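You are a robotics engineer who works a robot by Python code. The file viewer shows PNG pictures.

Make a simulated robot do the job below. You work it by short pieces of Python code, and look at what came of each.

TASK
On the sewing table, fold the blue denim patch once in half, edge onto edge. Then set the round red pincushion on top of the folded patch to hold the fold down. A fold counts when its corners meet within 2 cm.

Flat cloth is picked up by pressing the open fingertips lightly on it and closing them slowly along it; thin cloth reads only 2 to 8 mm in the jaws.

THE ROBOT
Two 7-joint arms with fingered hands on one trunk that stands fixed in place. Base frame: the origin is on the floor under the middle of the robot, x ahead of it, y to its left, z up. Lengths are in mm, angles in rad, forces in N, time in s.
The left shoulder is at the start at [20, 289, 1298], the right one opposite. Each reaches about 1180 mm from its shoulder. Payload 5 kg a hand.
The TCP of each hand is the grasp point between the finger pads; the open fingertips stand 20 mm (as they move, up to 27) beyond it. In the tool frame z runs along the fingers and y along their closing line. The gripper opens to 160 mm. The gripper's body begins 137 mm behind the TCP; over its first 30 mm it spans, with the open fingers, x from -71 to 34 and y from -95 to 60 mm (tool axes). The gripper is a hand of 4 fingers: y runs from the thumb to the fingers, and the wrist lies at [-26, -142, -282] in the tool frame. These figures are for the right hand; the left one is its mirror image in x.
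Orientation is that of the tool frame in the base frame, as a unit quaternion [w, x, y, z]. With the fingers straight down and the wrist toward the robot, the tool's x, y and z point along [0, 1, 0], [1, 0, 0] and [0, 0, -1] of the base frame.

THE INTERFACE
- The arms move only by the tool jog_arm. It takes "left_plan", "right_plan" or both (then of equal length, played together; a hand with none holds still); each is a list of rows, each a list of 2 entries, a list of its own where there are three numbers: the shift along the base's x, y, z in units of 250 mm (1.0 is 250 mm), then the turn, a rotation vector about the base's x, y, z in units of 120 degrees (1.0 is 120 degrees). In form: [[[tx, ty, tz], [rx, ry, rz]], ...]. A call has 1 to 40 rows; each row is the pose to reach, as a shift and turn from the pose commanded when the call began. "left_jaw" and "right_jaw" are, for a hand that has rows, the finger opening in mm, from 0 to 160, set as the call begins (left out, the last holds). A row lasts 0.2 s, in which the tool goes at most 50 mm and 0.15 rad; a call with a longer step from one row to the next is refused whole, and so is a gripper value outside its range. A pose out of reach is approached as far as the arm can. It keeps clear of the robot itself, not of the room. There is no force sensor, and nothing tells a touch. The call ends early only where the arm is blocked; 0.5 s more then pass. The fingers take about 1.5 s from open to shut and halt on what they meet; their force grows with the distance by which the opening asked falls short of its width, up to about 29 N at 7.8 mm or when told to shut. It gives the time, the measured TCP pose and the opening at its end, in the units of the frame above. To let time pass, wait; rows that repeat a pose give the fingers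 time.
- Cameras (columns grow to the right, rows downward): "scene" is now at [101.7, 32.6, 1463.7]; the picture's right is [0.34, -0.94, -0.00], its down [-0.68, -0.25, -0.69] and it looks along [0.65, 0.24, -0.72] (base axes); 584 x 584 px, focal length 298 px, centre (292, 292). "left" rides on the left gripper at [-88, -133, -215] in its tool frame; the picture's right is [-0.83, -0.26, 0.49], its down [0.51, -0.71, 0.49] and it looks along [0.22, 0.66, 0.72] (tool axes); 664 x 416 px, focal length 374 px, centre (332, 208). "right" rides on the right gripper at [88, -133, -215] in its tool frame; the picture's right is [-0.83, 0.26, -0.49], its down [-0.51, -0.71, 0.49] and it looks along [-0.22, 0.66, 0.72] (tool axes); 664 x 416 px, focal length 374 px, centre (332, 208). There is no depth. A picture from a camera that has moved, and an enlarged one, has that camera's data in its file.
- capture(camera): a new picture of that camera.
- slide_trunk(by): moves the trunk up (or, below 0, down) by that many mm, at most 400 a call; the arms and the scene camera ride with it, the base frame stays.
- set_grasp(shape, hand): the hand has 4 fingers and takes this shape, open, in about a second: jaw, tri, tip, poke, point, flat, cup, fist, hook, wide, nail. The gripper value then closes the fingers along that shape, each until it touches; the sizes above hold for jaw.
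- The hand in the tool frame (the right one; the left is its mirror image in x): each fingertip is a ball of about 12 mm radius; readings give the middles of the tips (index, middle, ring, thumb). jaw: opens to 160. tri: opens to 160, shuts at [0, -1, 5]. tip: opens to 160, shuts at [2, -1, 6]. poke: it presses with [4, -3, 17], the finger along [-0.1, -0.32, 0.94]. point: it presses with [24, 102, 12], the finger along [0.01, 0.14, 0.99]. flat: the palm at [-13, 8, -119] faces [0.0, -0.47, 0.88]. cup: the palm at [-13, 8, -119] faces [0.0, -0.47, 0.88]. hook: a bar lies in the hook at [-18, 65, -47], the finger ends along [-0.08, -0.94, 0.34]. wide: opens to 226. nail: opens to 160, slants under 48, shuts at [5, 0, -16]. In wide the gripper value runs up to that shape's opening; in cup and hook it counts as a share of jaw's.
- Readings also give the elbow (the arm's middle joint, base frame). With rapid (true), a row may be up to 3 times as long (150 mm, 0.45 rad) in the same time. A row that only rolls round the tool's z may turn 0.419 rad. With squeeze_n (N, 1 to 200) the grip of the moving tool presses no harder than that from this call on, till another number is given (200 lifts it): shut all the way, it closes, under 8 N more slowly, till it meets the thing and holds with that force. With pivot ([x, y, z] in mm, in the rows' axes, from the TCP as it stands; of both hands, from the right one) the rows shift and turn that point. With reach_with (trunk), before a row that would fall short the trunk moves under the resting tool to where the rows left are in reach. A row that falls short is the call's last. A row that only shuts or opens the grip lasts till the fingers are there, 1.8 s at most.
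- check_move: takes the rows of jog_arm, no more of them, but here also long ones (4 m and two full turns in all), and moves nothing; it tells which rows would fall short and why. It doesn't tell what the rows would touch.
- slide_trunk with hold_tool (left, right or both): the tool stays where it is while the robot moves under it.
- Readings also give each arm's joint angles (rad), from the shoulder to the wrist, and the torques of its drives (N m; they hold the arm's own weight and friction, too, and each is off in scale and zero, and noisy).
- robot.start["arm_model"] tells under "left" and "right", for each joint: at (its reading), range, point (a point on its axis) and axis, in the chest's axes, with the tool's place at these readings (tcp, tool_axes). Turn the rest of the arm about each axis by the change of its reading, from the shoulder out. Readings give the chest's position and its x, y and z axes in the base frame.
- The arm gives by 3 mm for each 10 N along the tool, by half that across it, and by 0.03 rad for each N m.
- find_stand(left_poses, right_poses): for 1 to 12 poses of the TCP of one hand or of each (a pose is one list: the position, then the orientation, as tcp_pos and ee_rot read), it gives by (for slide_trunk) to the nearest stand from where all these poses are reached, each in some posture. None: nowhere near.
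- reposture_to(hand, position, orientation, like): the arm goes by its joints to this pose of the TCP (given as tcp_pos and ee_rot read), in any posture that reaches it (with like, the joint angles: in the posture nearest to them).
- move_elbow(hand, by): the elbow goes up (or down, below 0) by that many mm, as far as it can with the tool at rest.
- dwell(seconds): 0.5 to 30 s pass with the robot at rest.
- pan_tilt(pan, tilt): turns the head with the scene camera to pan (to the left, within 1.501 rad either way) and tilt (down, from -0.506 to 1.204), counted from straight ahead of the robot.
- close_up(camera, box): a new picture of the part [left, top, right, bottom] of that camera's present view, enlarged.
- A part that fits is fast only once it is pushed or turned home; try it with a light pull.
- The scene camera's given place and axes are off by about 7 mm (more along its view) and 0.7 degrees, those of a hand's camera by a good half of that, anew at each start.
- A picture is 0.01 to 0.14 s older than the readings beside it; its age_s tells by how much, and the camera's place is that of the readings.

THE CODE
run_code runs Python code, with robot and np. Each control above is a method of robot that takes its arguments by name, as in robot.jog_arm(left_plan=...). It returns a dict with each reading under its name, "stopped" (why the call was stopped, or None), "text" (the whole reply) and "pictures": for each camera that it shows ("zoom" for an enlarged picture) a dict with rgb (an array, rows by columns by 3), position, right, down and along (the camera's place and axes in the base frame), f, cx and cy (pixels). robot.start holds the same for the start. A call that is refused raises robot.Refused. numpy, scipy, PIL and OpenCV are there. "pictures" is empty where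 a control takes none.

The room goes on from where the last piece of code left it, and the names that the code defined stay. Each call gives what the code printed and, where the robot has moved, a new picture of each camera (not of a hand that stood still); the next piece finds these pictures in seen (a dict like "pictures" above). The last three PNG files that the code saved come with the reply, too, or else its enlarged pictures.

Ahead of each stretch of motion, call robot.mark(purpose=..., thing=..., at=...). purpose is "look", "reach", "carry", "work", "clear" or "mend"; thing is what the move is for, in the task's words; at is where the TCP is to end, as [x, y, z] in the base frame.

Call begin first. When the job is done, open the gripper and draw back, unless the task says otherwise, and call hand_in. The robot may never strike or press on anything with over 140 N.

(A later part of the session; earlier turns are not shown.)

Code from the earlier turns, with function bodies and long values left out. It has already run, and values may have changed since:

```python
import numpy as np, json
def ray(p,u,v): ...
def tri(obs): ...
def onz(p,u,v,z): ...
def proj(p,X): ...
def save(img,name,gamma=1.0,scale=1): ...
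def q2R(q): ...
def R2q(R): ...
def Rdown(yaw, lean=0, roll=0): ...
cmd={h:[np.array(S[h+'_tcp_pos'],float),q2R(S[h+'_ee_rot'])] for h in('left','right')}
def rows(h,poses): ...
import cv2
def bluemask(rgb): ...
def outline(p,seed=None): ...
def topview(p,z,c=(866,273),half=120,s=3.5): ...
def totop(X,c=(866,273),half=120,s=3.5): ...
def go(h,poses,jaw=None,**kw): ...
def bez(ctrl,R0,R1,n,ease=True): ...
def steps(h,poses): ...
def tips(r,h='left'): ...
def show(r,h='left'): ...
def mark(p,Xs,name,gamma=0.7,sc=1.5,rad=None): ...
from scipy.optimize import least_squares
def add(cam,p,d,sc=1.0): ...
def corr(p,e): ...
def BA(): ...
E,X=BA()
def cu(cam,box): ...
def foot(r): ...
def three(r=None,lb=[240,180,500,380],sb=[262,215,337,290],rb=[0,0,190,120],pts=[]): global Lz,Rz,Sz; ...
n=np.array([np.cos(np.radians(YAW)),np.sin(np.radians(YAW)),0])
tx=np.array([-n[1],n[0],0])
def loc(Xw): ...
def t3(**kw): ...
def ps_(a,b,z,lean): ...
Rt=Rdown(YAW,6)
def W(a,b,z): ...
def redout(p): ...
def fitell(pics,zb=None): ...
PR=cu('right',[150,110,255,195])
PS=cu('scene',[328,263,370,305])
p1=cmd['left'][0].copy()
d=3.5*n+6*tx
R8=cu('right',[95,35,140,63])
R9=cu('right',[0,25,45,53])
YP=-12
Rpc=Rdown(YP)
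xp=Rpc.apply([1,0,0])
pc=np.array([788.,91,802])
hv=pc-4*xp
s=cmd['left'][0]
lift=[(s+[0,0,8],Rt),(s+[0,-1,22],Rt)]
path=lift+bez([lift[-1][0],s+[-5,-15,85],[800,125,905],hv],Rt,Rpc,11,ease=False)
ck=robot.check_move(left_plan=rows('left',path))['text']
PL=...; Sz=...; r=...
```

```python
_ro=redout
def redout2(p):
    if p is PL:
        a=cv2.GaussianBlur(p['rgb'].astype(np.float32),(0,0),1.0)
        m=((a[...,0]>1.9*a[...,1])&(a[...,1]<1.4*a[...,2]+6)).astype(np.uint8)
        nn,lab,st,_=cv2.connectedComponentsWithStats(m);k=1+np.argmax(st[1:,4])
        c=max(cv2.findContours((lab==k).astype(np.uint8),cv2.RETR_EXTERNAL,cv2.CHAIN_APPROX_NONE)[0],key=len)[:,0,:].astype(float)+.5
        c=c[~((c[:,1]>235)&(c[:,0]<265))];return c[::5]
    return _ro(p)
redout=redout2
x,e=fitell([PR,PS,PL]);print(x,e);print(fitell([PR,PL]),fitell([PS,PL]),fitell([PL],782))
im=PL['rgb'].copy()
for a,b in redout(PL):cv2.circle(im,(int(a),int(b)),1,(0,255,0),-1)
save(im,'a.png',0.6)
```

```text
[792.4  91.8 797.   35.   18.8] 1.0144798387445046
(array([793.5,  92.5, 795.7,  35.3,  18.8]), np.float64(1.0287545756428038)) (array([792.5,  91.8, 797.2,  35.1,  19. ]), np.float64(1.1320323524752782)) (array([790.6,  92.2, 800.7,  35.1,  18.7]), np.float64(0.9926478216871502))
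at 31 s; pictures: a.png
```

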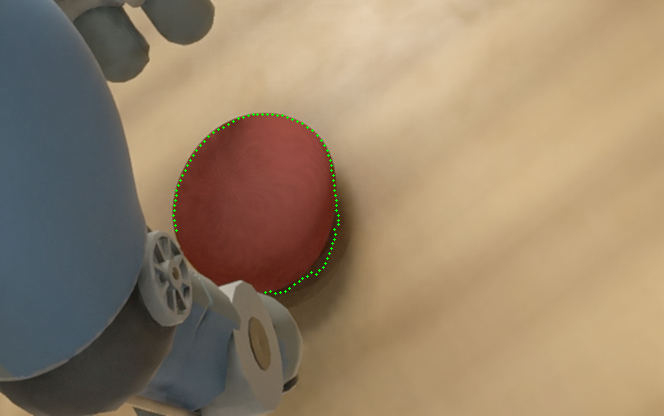

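```python
pc=np.array([791.3,92,799.]);gp=pc-4*xp+[0.8,0,0];gp[2]=805
path=bez([cmd['left'][0],[gp[0],gp[1],835],gp],Rpc,Rpc,4)
r=go('left',path);show(r);print(tips(r))
if not r['stopped'] and np.linalg.norm(np.array(r['left_tcp_pos'])-gp)<5:
    r=go('left',[(gp,Rpc)]*3,jaw=52,squeeze_n=10);show(r);print(tips(r))
Lz=cu('left',[240,200,480,400]);Sz=cu('scene',[315,245,385,315])
mark(Lz,[],'a.png',0.6);mark(Sz,[],'b.png')
```

```text
t 32.8 tcp [790.1, 86.7, 803.4] cmd [791.3  88.1 805. ] w 96.1 tips [[-10.3, 60.8, 7.5], [19.7, 59.4, 5.6], [47.7, 61.0, 1.2], [0.0, -62.7, 5.6]] tq [47.75, 3.07, -3.53, -14.35, 0.61, 2.84, 0.13]
[[847.6  64.4 796.3]
 [852.3  94.1 798.3]
 [859.5 121.2 802.7]
 [728.7  99.3 797.4]]
t 35.1 tcp [788.6, 86.9, 803.8] cmd [791.3  88.1 805. ] w 48.0 tips [[-10.6, 35.2, 7.4], [19.8, 35.5, 5.7], [48.8, 30.2, 1.1], [-0.1, -41.3, 5.1]] tq [48.85, 4.28, -3.76, -14.15, 0.57, 2.89, 0.16]
[[821.   69.4 796.5]
 [827.4  99.2 798.3]
 [828.  128.6 802.9]
 [748.1  95.1 798.5]]
at 35 s; pictures: scene, left, a.png, b.png
```

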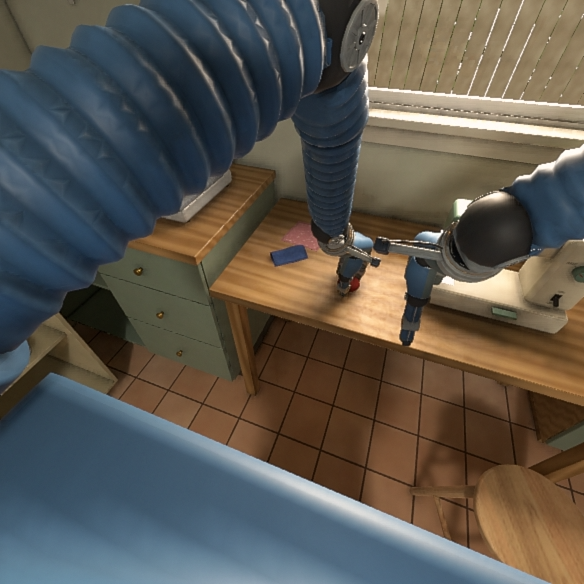

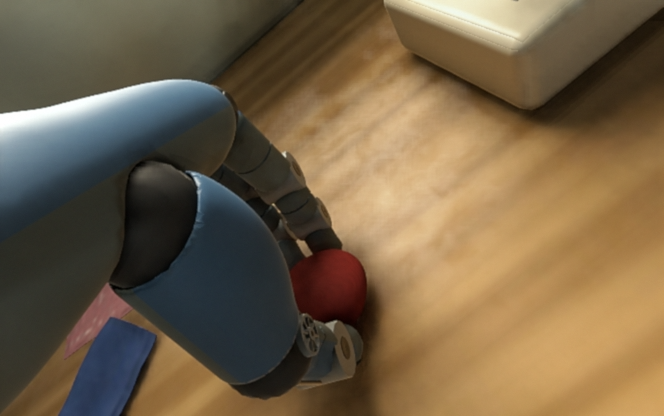

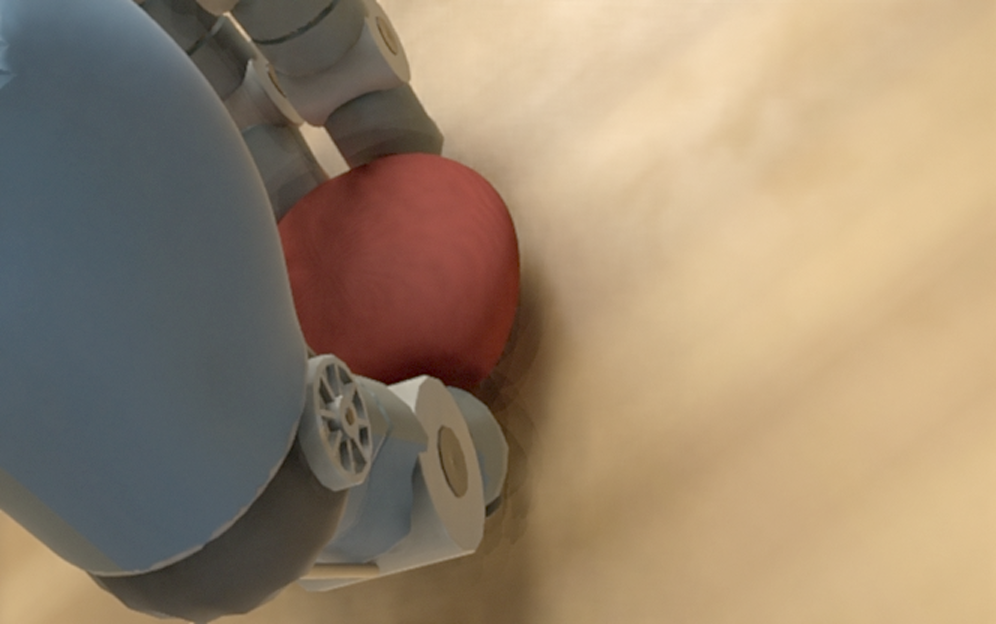

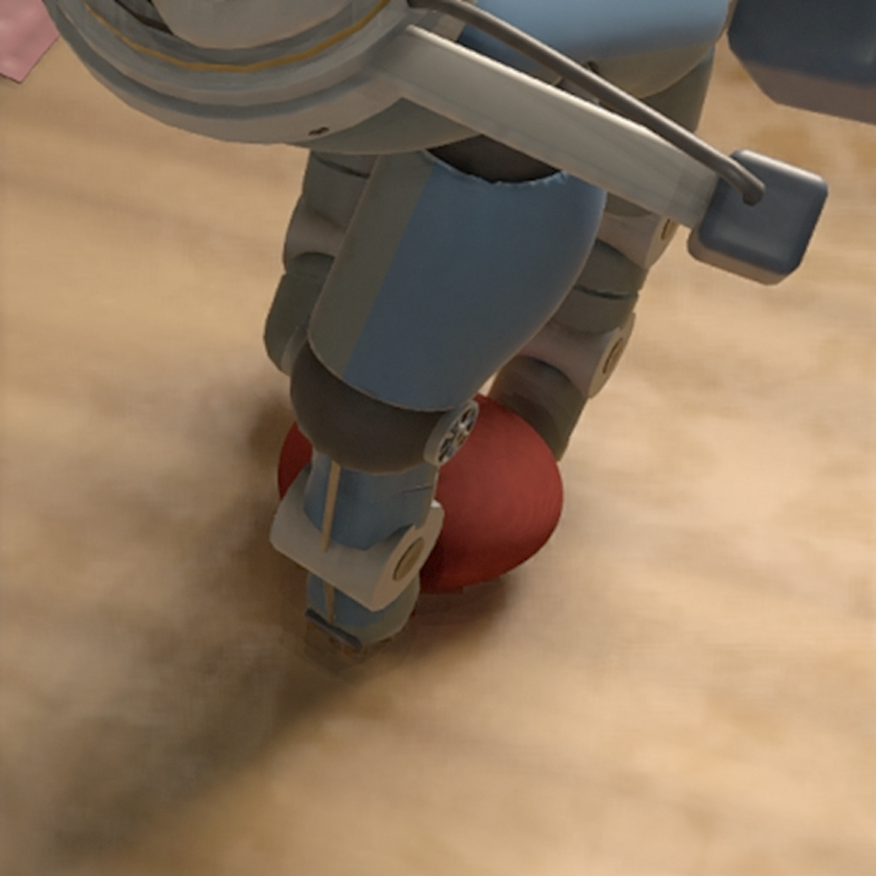

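```python
Rpl=Rdown(36);goal=W(0.5,10,0);off=np.array([4,-3,0.])
pl_=goal-Rpl.apply(off);pl_[2]=810;hv=pl_.copy();hv[2]=838;print(pl_)
s=cmd['left'][0]
lift=[(s+[0,0,7],Rpc),(s+[0,1,21],Rpc)]
path=lift+bez([lift[-1][0],s+[3,15,80],[hv[0]-8,hv[1]-25,885],hv],Rpc,Rpl,11,ease=False)
print(steps('left',path));ck=robot.check_move(left_plan=rows('left',path))['text'];print(ck)
if ck.startswith('every row'):
    robot.mark(purpose='carry',thing='round red pincushion',at=[float(v) for v in pl_])
    r=go('left',path);show(r);print(tips(r))
    three(lb=[220,176,580,416],sb=[257,210,337,290],pts=[np.array([goal[0],goal[1],785])])
```

```text
[868.9 320.  810. ]
(np.float64(30.40506920964843), 0.07615982190520762)
every row is in reach
left fingertips at the last pose, as now bent (base frame): [[902.0, 331.0, 832.0], [885.0, 356.0, 833.0], [863.0, 375.0, 838.0], [835.0, 295.0, 834.0]]
t 38.3 tcp [865.0, 321.2, 839.2] cmd [868.9 320.  838. ] w 47.7 tips [[-10.6, 35.2, 7.4], [19.8, 35.5, 5.7], [48.8, 30.2, 1.1], [0.2, -40.9, 4.0]] tq [51.88, -0.29, -10.12, -15.15, -0.43, 1.95, 0.22]
[[899.8 333.2 831.8]
 [882.2 358.  833.5]
 [861.  378.4 838.1]
 [831.7 297.5 835.2]]
at 38 s; pictures: scene, left, a.png, b.png, c.png
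```

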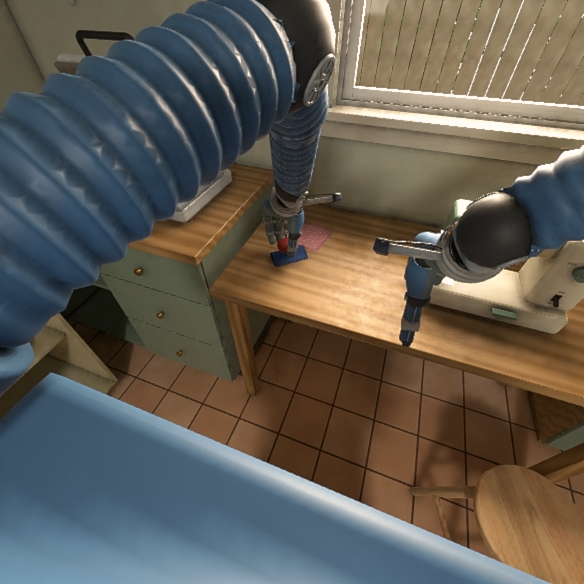

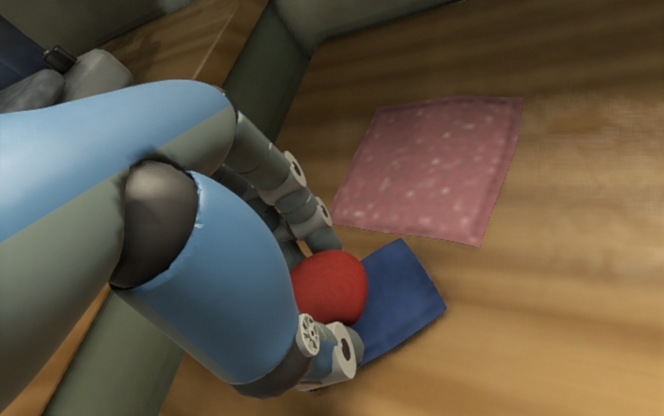

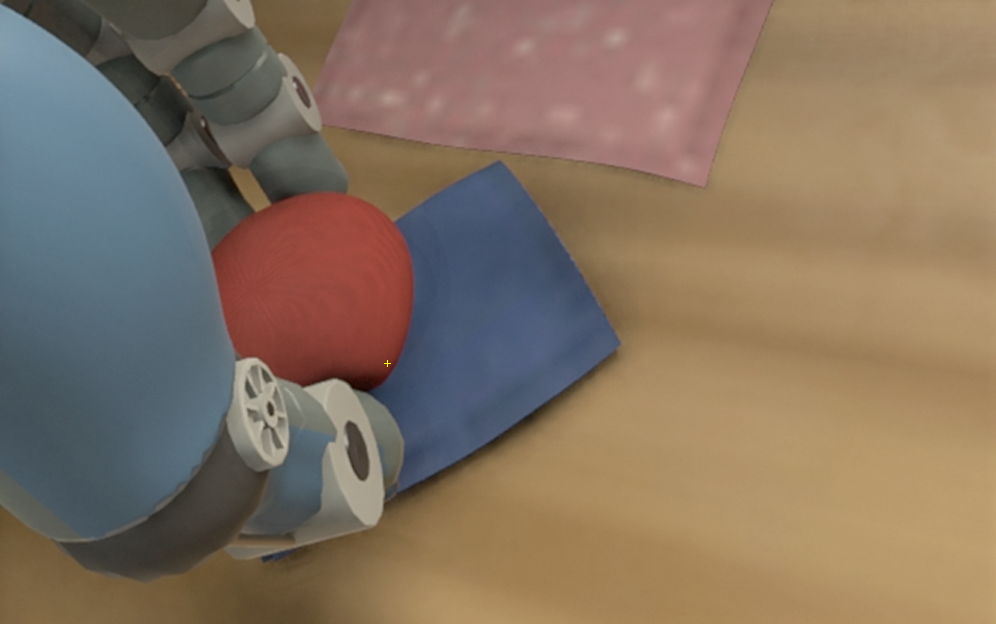

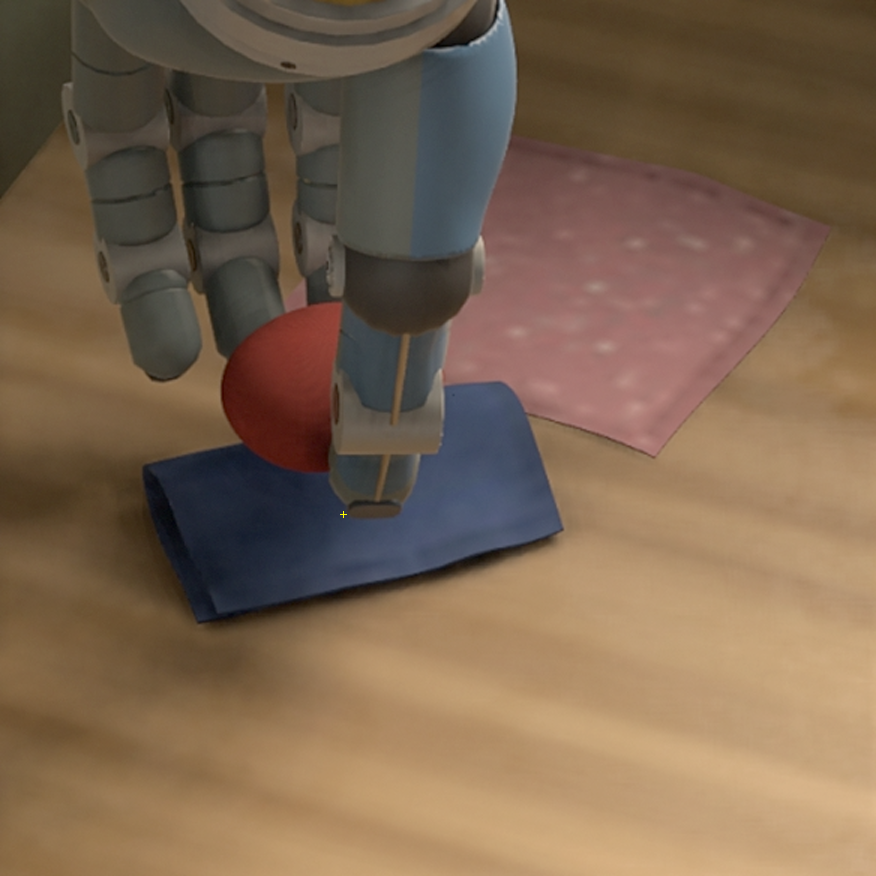

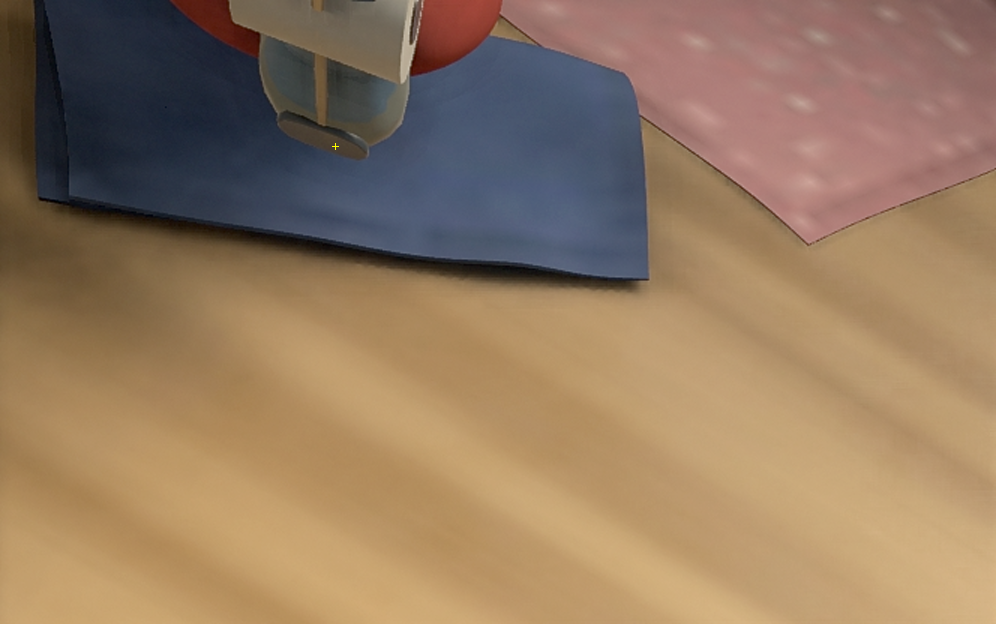

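```python
path=[(np.array([pl_[0],pl_[1],z]),Rpl) for z in (831,824,818,813,809.5)]
r=go('left',path);show(r);print(tips(r))
three(lb=[220,176,580,416],sb=[257,220,327,290])
```

```text
t 40.4 tcp [867.6, 319.4, 809.3] cmd [868.9 320.  809.5] w 47.7 tips [[-10.6, 35.2, 7.4], [19.8, 35.5, 5.7], [48.8, 30.2, 1.1], [0.2, -40.9, 4.0]] tq [51.6, -0.27, -10.54, -14.17, -0.53, 1.69, 0.13]
[[902.4 331.4 802. ]
 [884.8 356.2 803.6]
 [863.5 376.6 808.1]
 [834.3 295.6 805.3]]
at 40 s; pictures: scene, left, a.png, b.png, c.png
```

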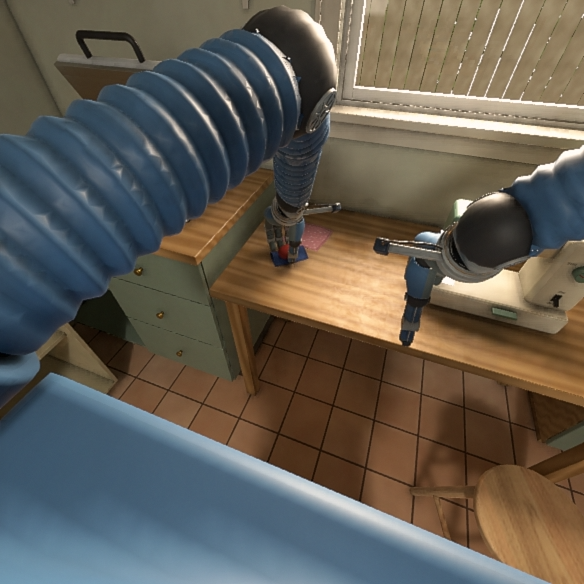

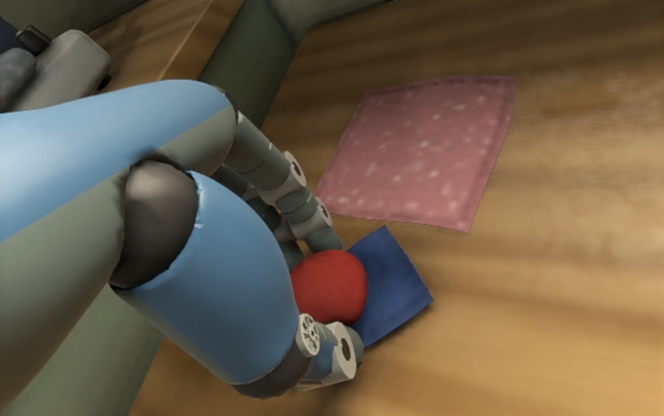

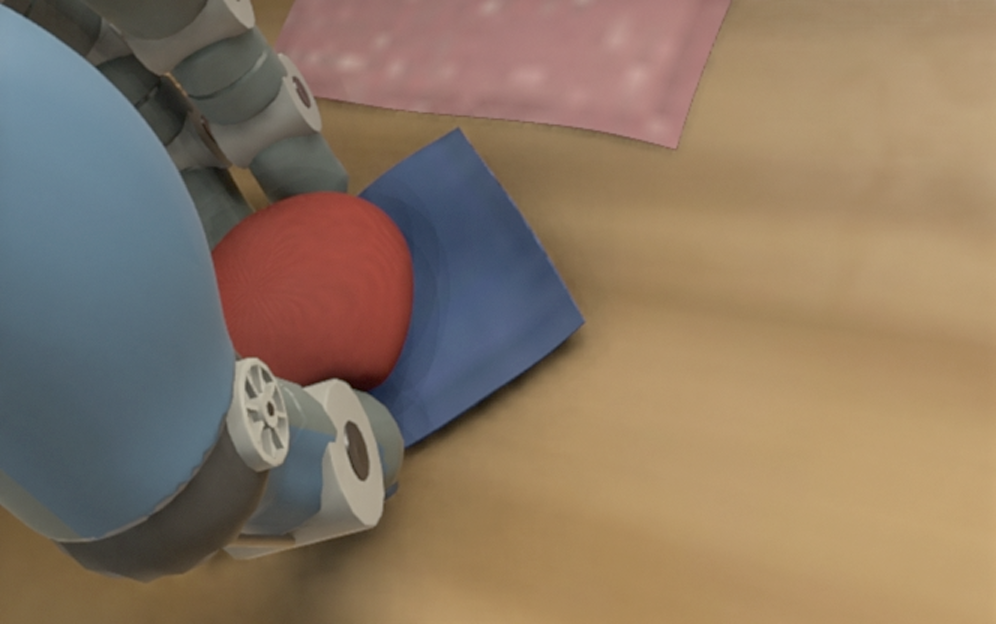

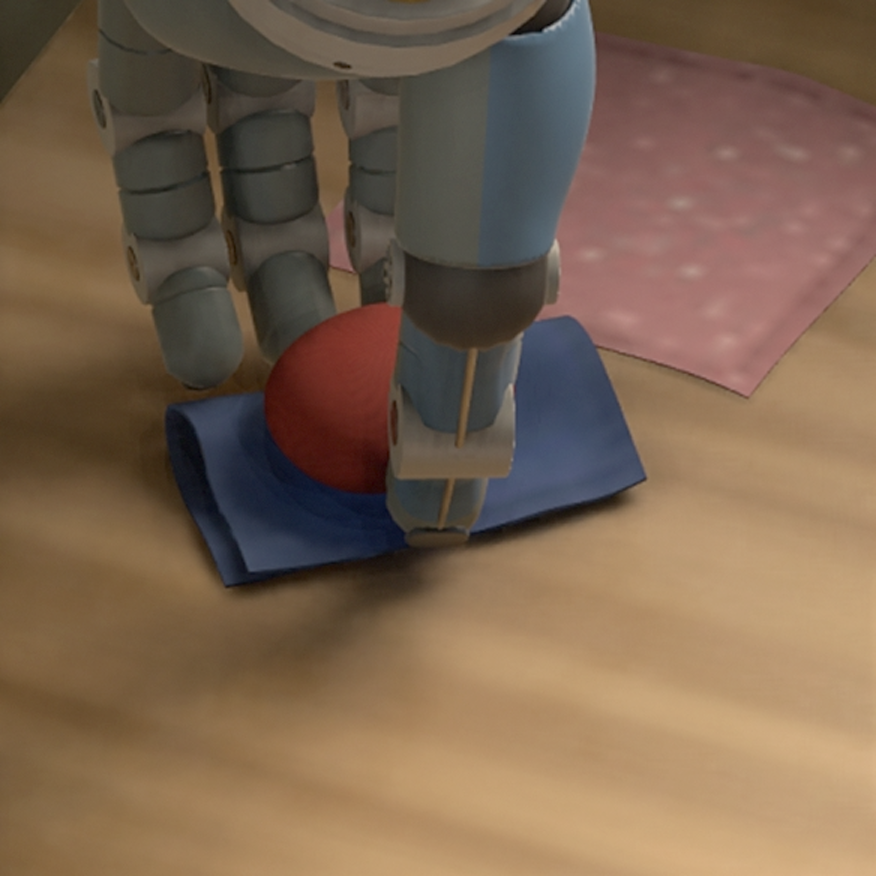

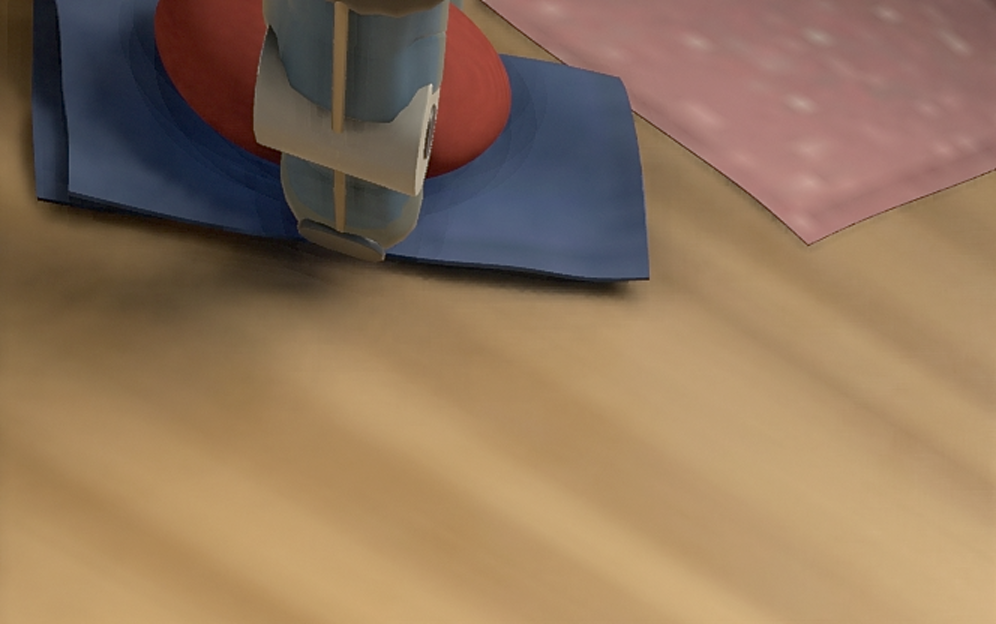

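```python
s=cmd['left'][0];end=np.array([785,315,950.])
robot.mark(purpose='clear',thing='round red pincushion',at=[float(v) for v in end])
r=go('left',[(s,Rpl)],jaw=92);show(r)
if r['left_width']>80:
    lift=[(s+[0,0,8],Rpl),(s+[0,0,24],Rpl),(s+[0,0,48],Rpl)]
    path=lift+bez([lift[-1][0],s+[-8,0,110],end],Rpl,Rpl,5,ease=False)
    print(steps('left',path))
    r=go('left',path);show(r)
three(lb=[220,120,520,350],sb=[257,220,327,290])
```

```text
t 41.5 tcp [867.4, 319.4, 809.2] cmd [868.9 320.  809.5] w 89.6 tips [[-11.1, 57.8, 7.4], [20.3, 58.7, 5.7], [48.5, 59.1, 0.2], [1.0, -60.4, 5.9]] tq [53.67, -0.23, -10.1, -14.87, -0.29, 1.95, 0.15]
(np.float64(30.80148829672118), 0.0)
t 44.3 tcp [783.9, 313.8, 953.9] cmd [785. 315. 950.] w 89.7 tips [[-11.1, 57.8, 7.4], [20.3, 58.7, 5.7], [48.5, 59.1, 0.2], [0.0, -59.8, 4.8]] tq [45.54, 2.05, -10.77, -15.2, -0.2, 2.48, 0.37]
at 44 s; pictures: scene, left, a.png, b.png, c.png
```

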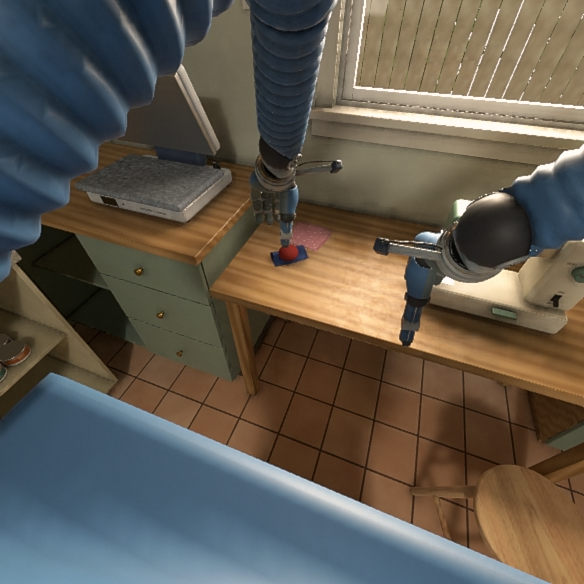

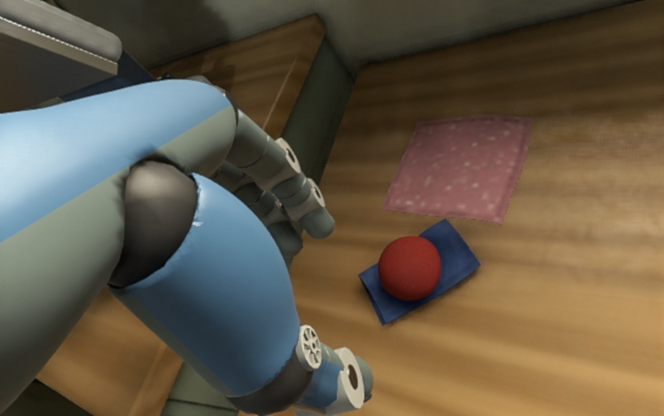

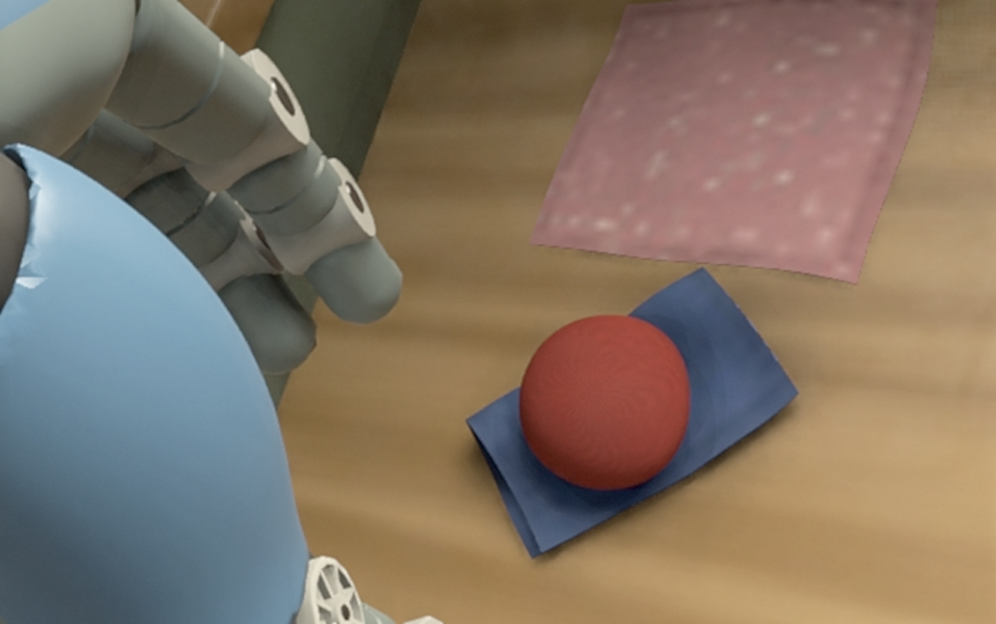

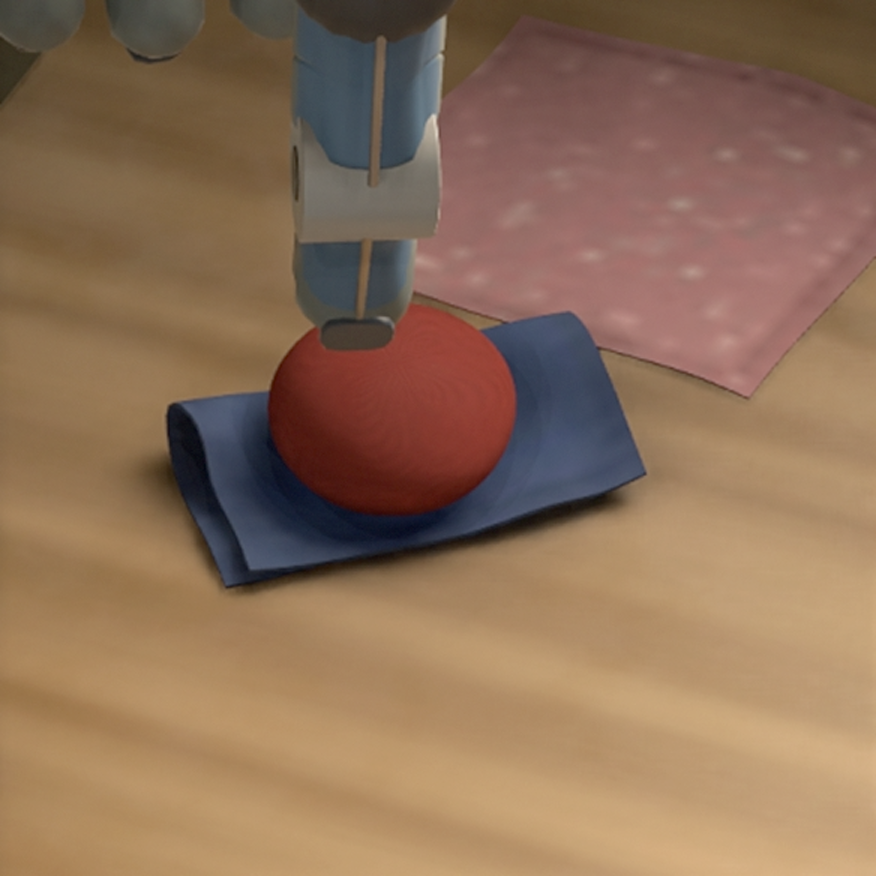

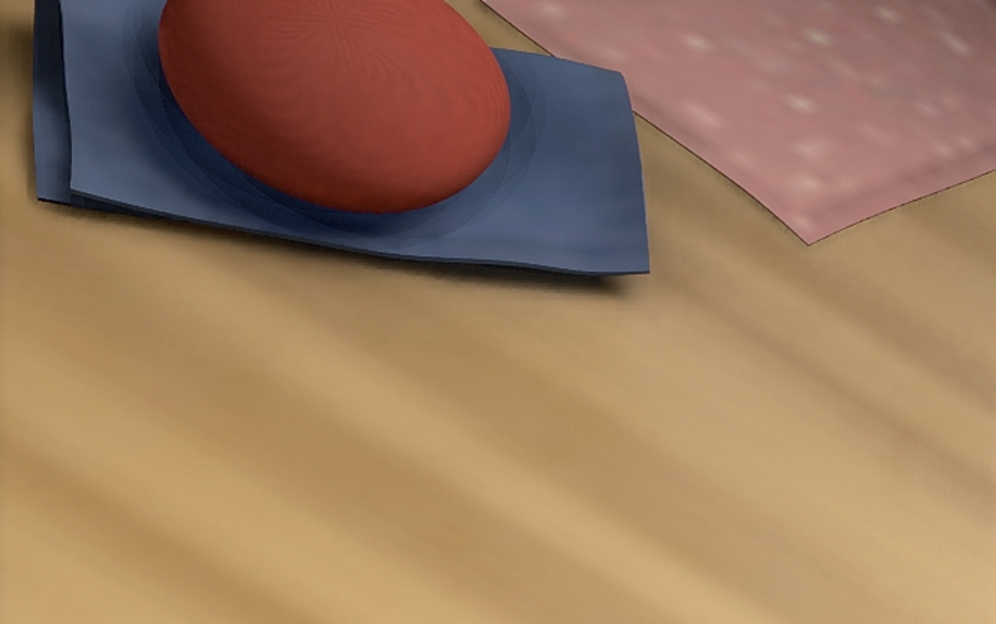

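```python
D_=t3(l=(541,551),r=(71,191),s=(250,570));A_=t3(l=(533,557),r=(37,199),s=(226,586));C_=t3(l=(798,393),r=(649,272),s=(646,474))
print('A',A_,'\nD',D_,'\nC',C_,'\nAD',np.linalg.norm(A_[1]-D_[1]))
print('pink',t3(l=(857,283),r=(808,245),s=(748,398))[1],X['pD'],onz(Lz,531/1.5,243/1.5,782.8),X['pA'])
R8=cu('right',[95,35,140,63]);S8=cu('scene',[290,248,315,268]);L8=cu('left',[440,240,495,295])
mark(R8,[],'a.png',0.4);mark(S8,[],'b.png',0.4);mark(L8,[],'c.png',0.45)
```

```text
A (array([ 71.8, -22.7, 781.8]), array([803.1, 346.6, 781.8]), [0.6, 1.1, 0.5]) 
D (array([ 66.1, -26.2, 788.2]), array([804.9, 340.2, 788.2]), [1.2, 1.5, 0.4]) 
C (array([-49.2, -40.1, 789.2]), array([879.7, 251.4, 789.2]), [0.8, 1.3, 0.7]) 
AD 9.209355924604315
pink [930.9 236.5 781.6] [929.5 236.6 782. ] [947.9 382.8 782.8] [946.8 383.  782.8]
at 44 s; pictures: a.png, b.png, c.png
```

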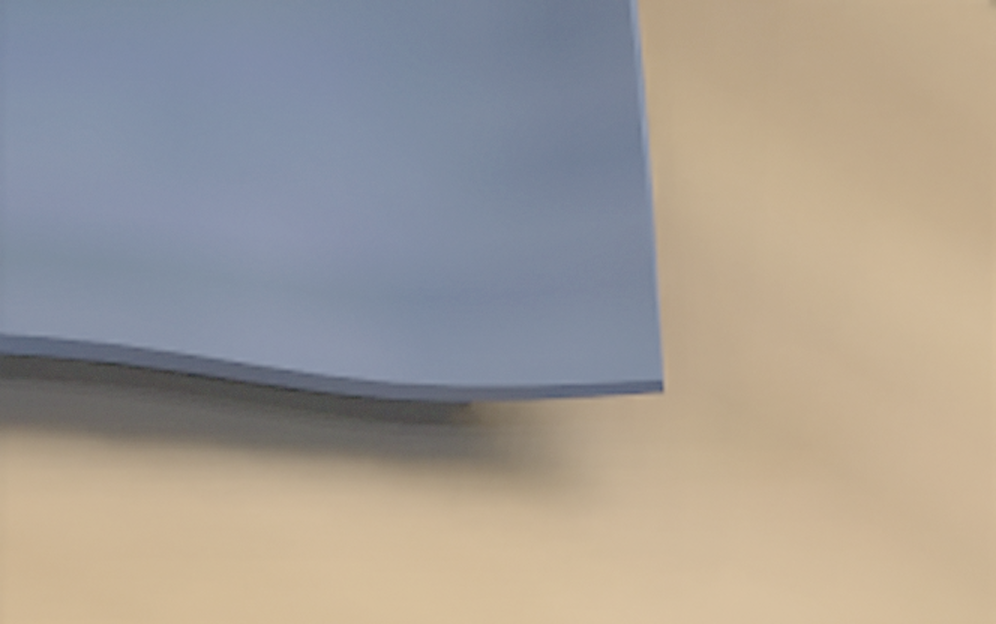

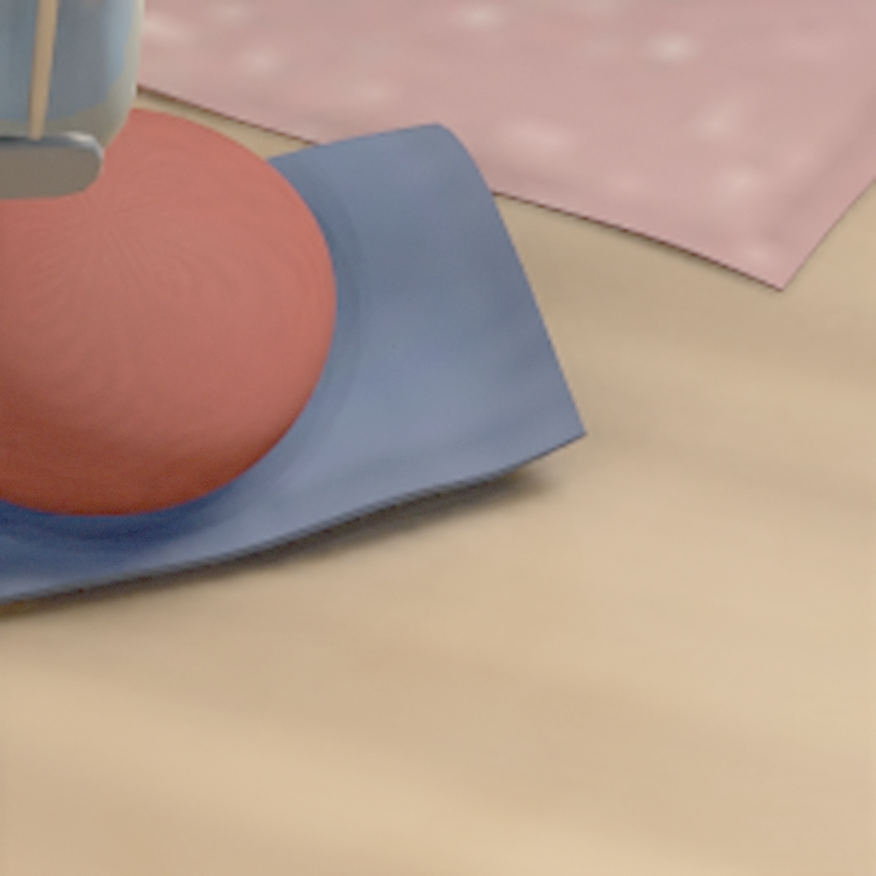

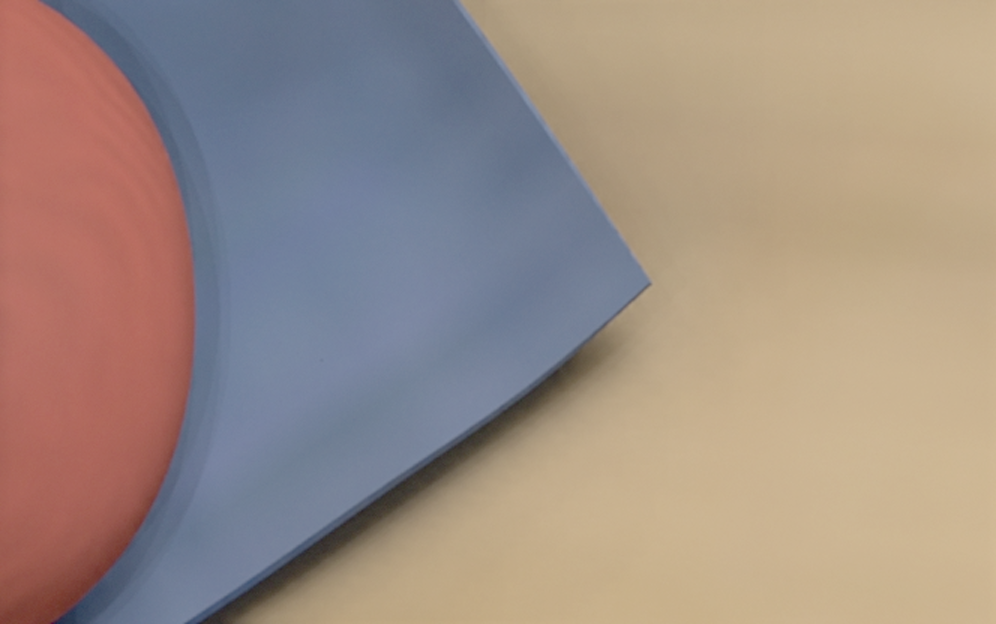

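```python
Cc=tri([(R8,662/1.5,387/1.5),(S8,585/1.5,433/1.5),(L8,651/1.5,284/1.5)]);print(Cc,loc(Cc[0]))
Cr=onz(R8,662/1.5,387/1.5,Cc[0][2])
for uv in((470,398),(460,380),(450,360)):
  for z in (781.5,783):
    B=onz(R8,uv[0]/1.5,uv[1]/1.5,z);print(uv,z,loc(B),round(np.linalg.norm(B-Cr),1),'AB',round(np.linalg.norm(B-A_[1]),1))
```

```text
(array([879.3, 251.1, 789.7]), [1.2, 0.6, 0.6]) [-49.1 -40.6 789.7]
(470, 398) 781.5 [-42.1 -33.3 781.5] 13.6 AB 114.3
(470, 398) 783 [-41.6 -35.  783. ] 12.2 AB 114.0
(460, 380) 781.5 [-41.9 -31.8 781.5] 14.5 AB 114.0
(460, 380) 783 [-41.4 -33.5 783. ] 13.1 AB 113.7
(450, 360) 781.5 [-41.8 -30.1 781.5] 15.6 AB 113.8
(450, 360) 783 [-41.3 -31.8 783. ] 14.1 AB 113.4
at 44 s; pictures: none, as the robot has not moved
```

Request:
hand_in()

```text
Handed in.
```

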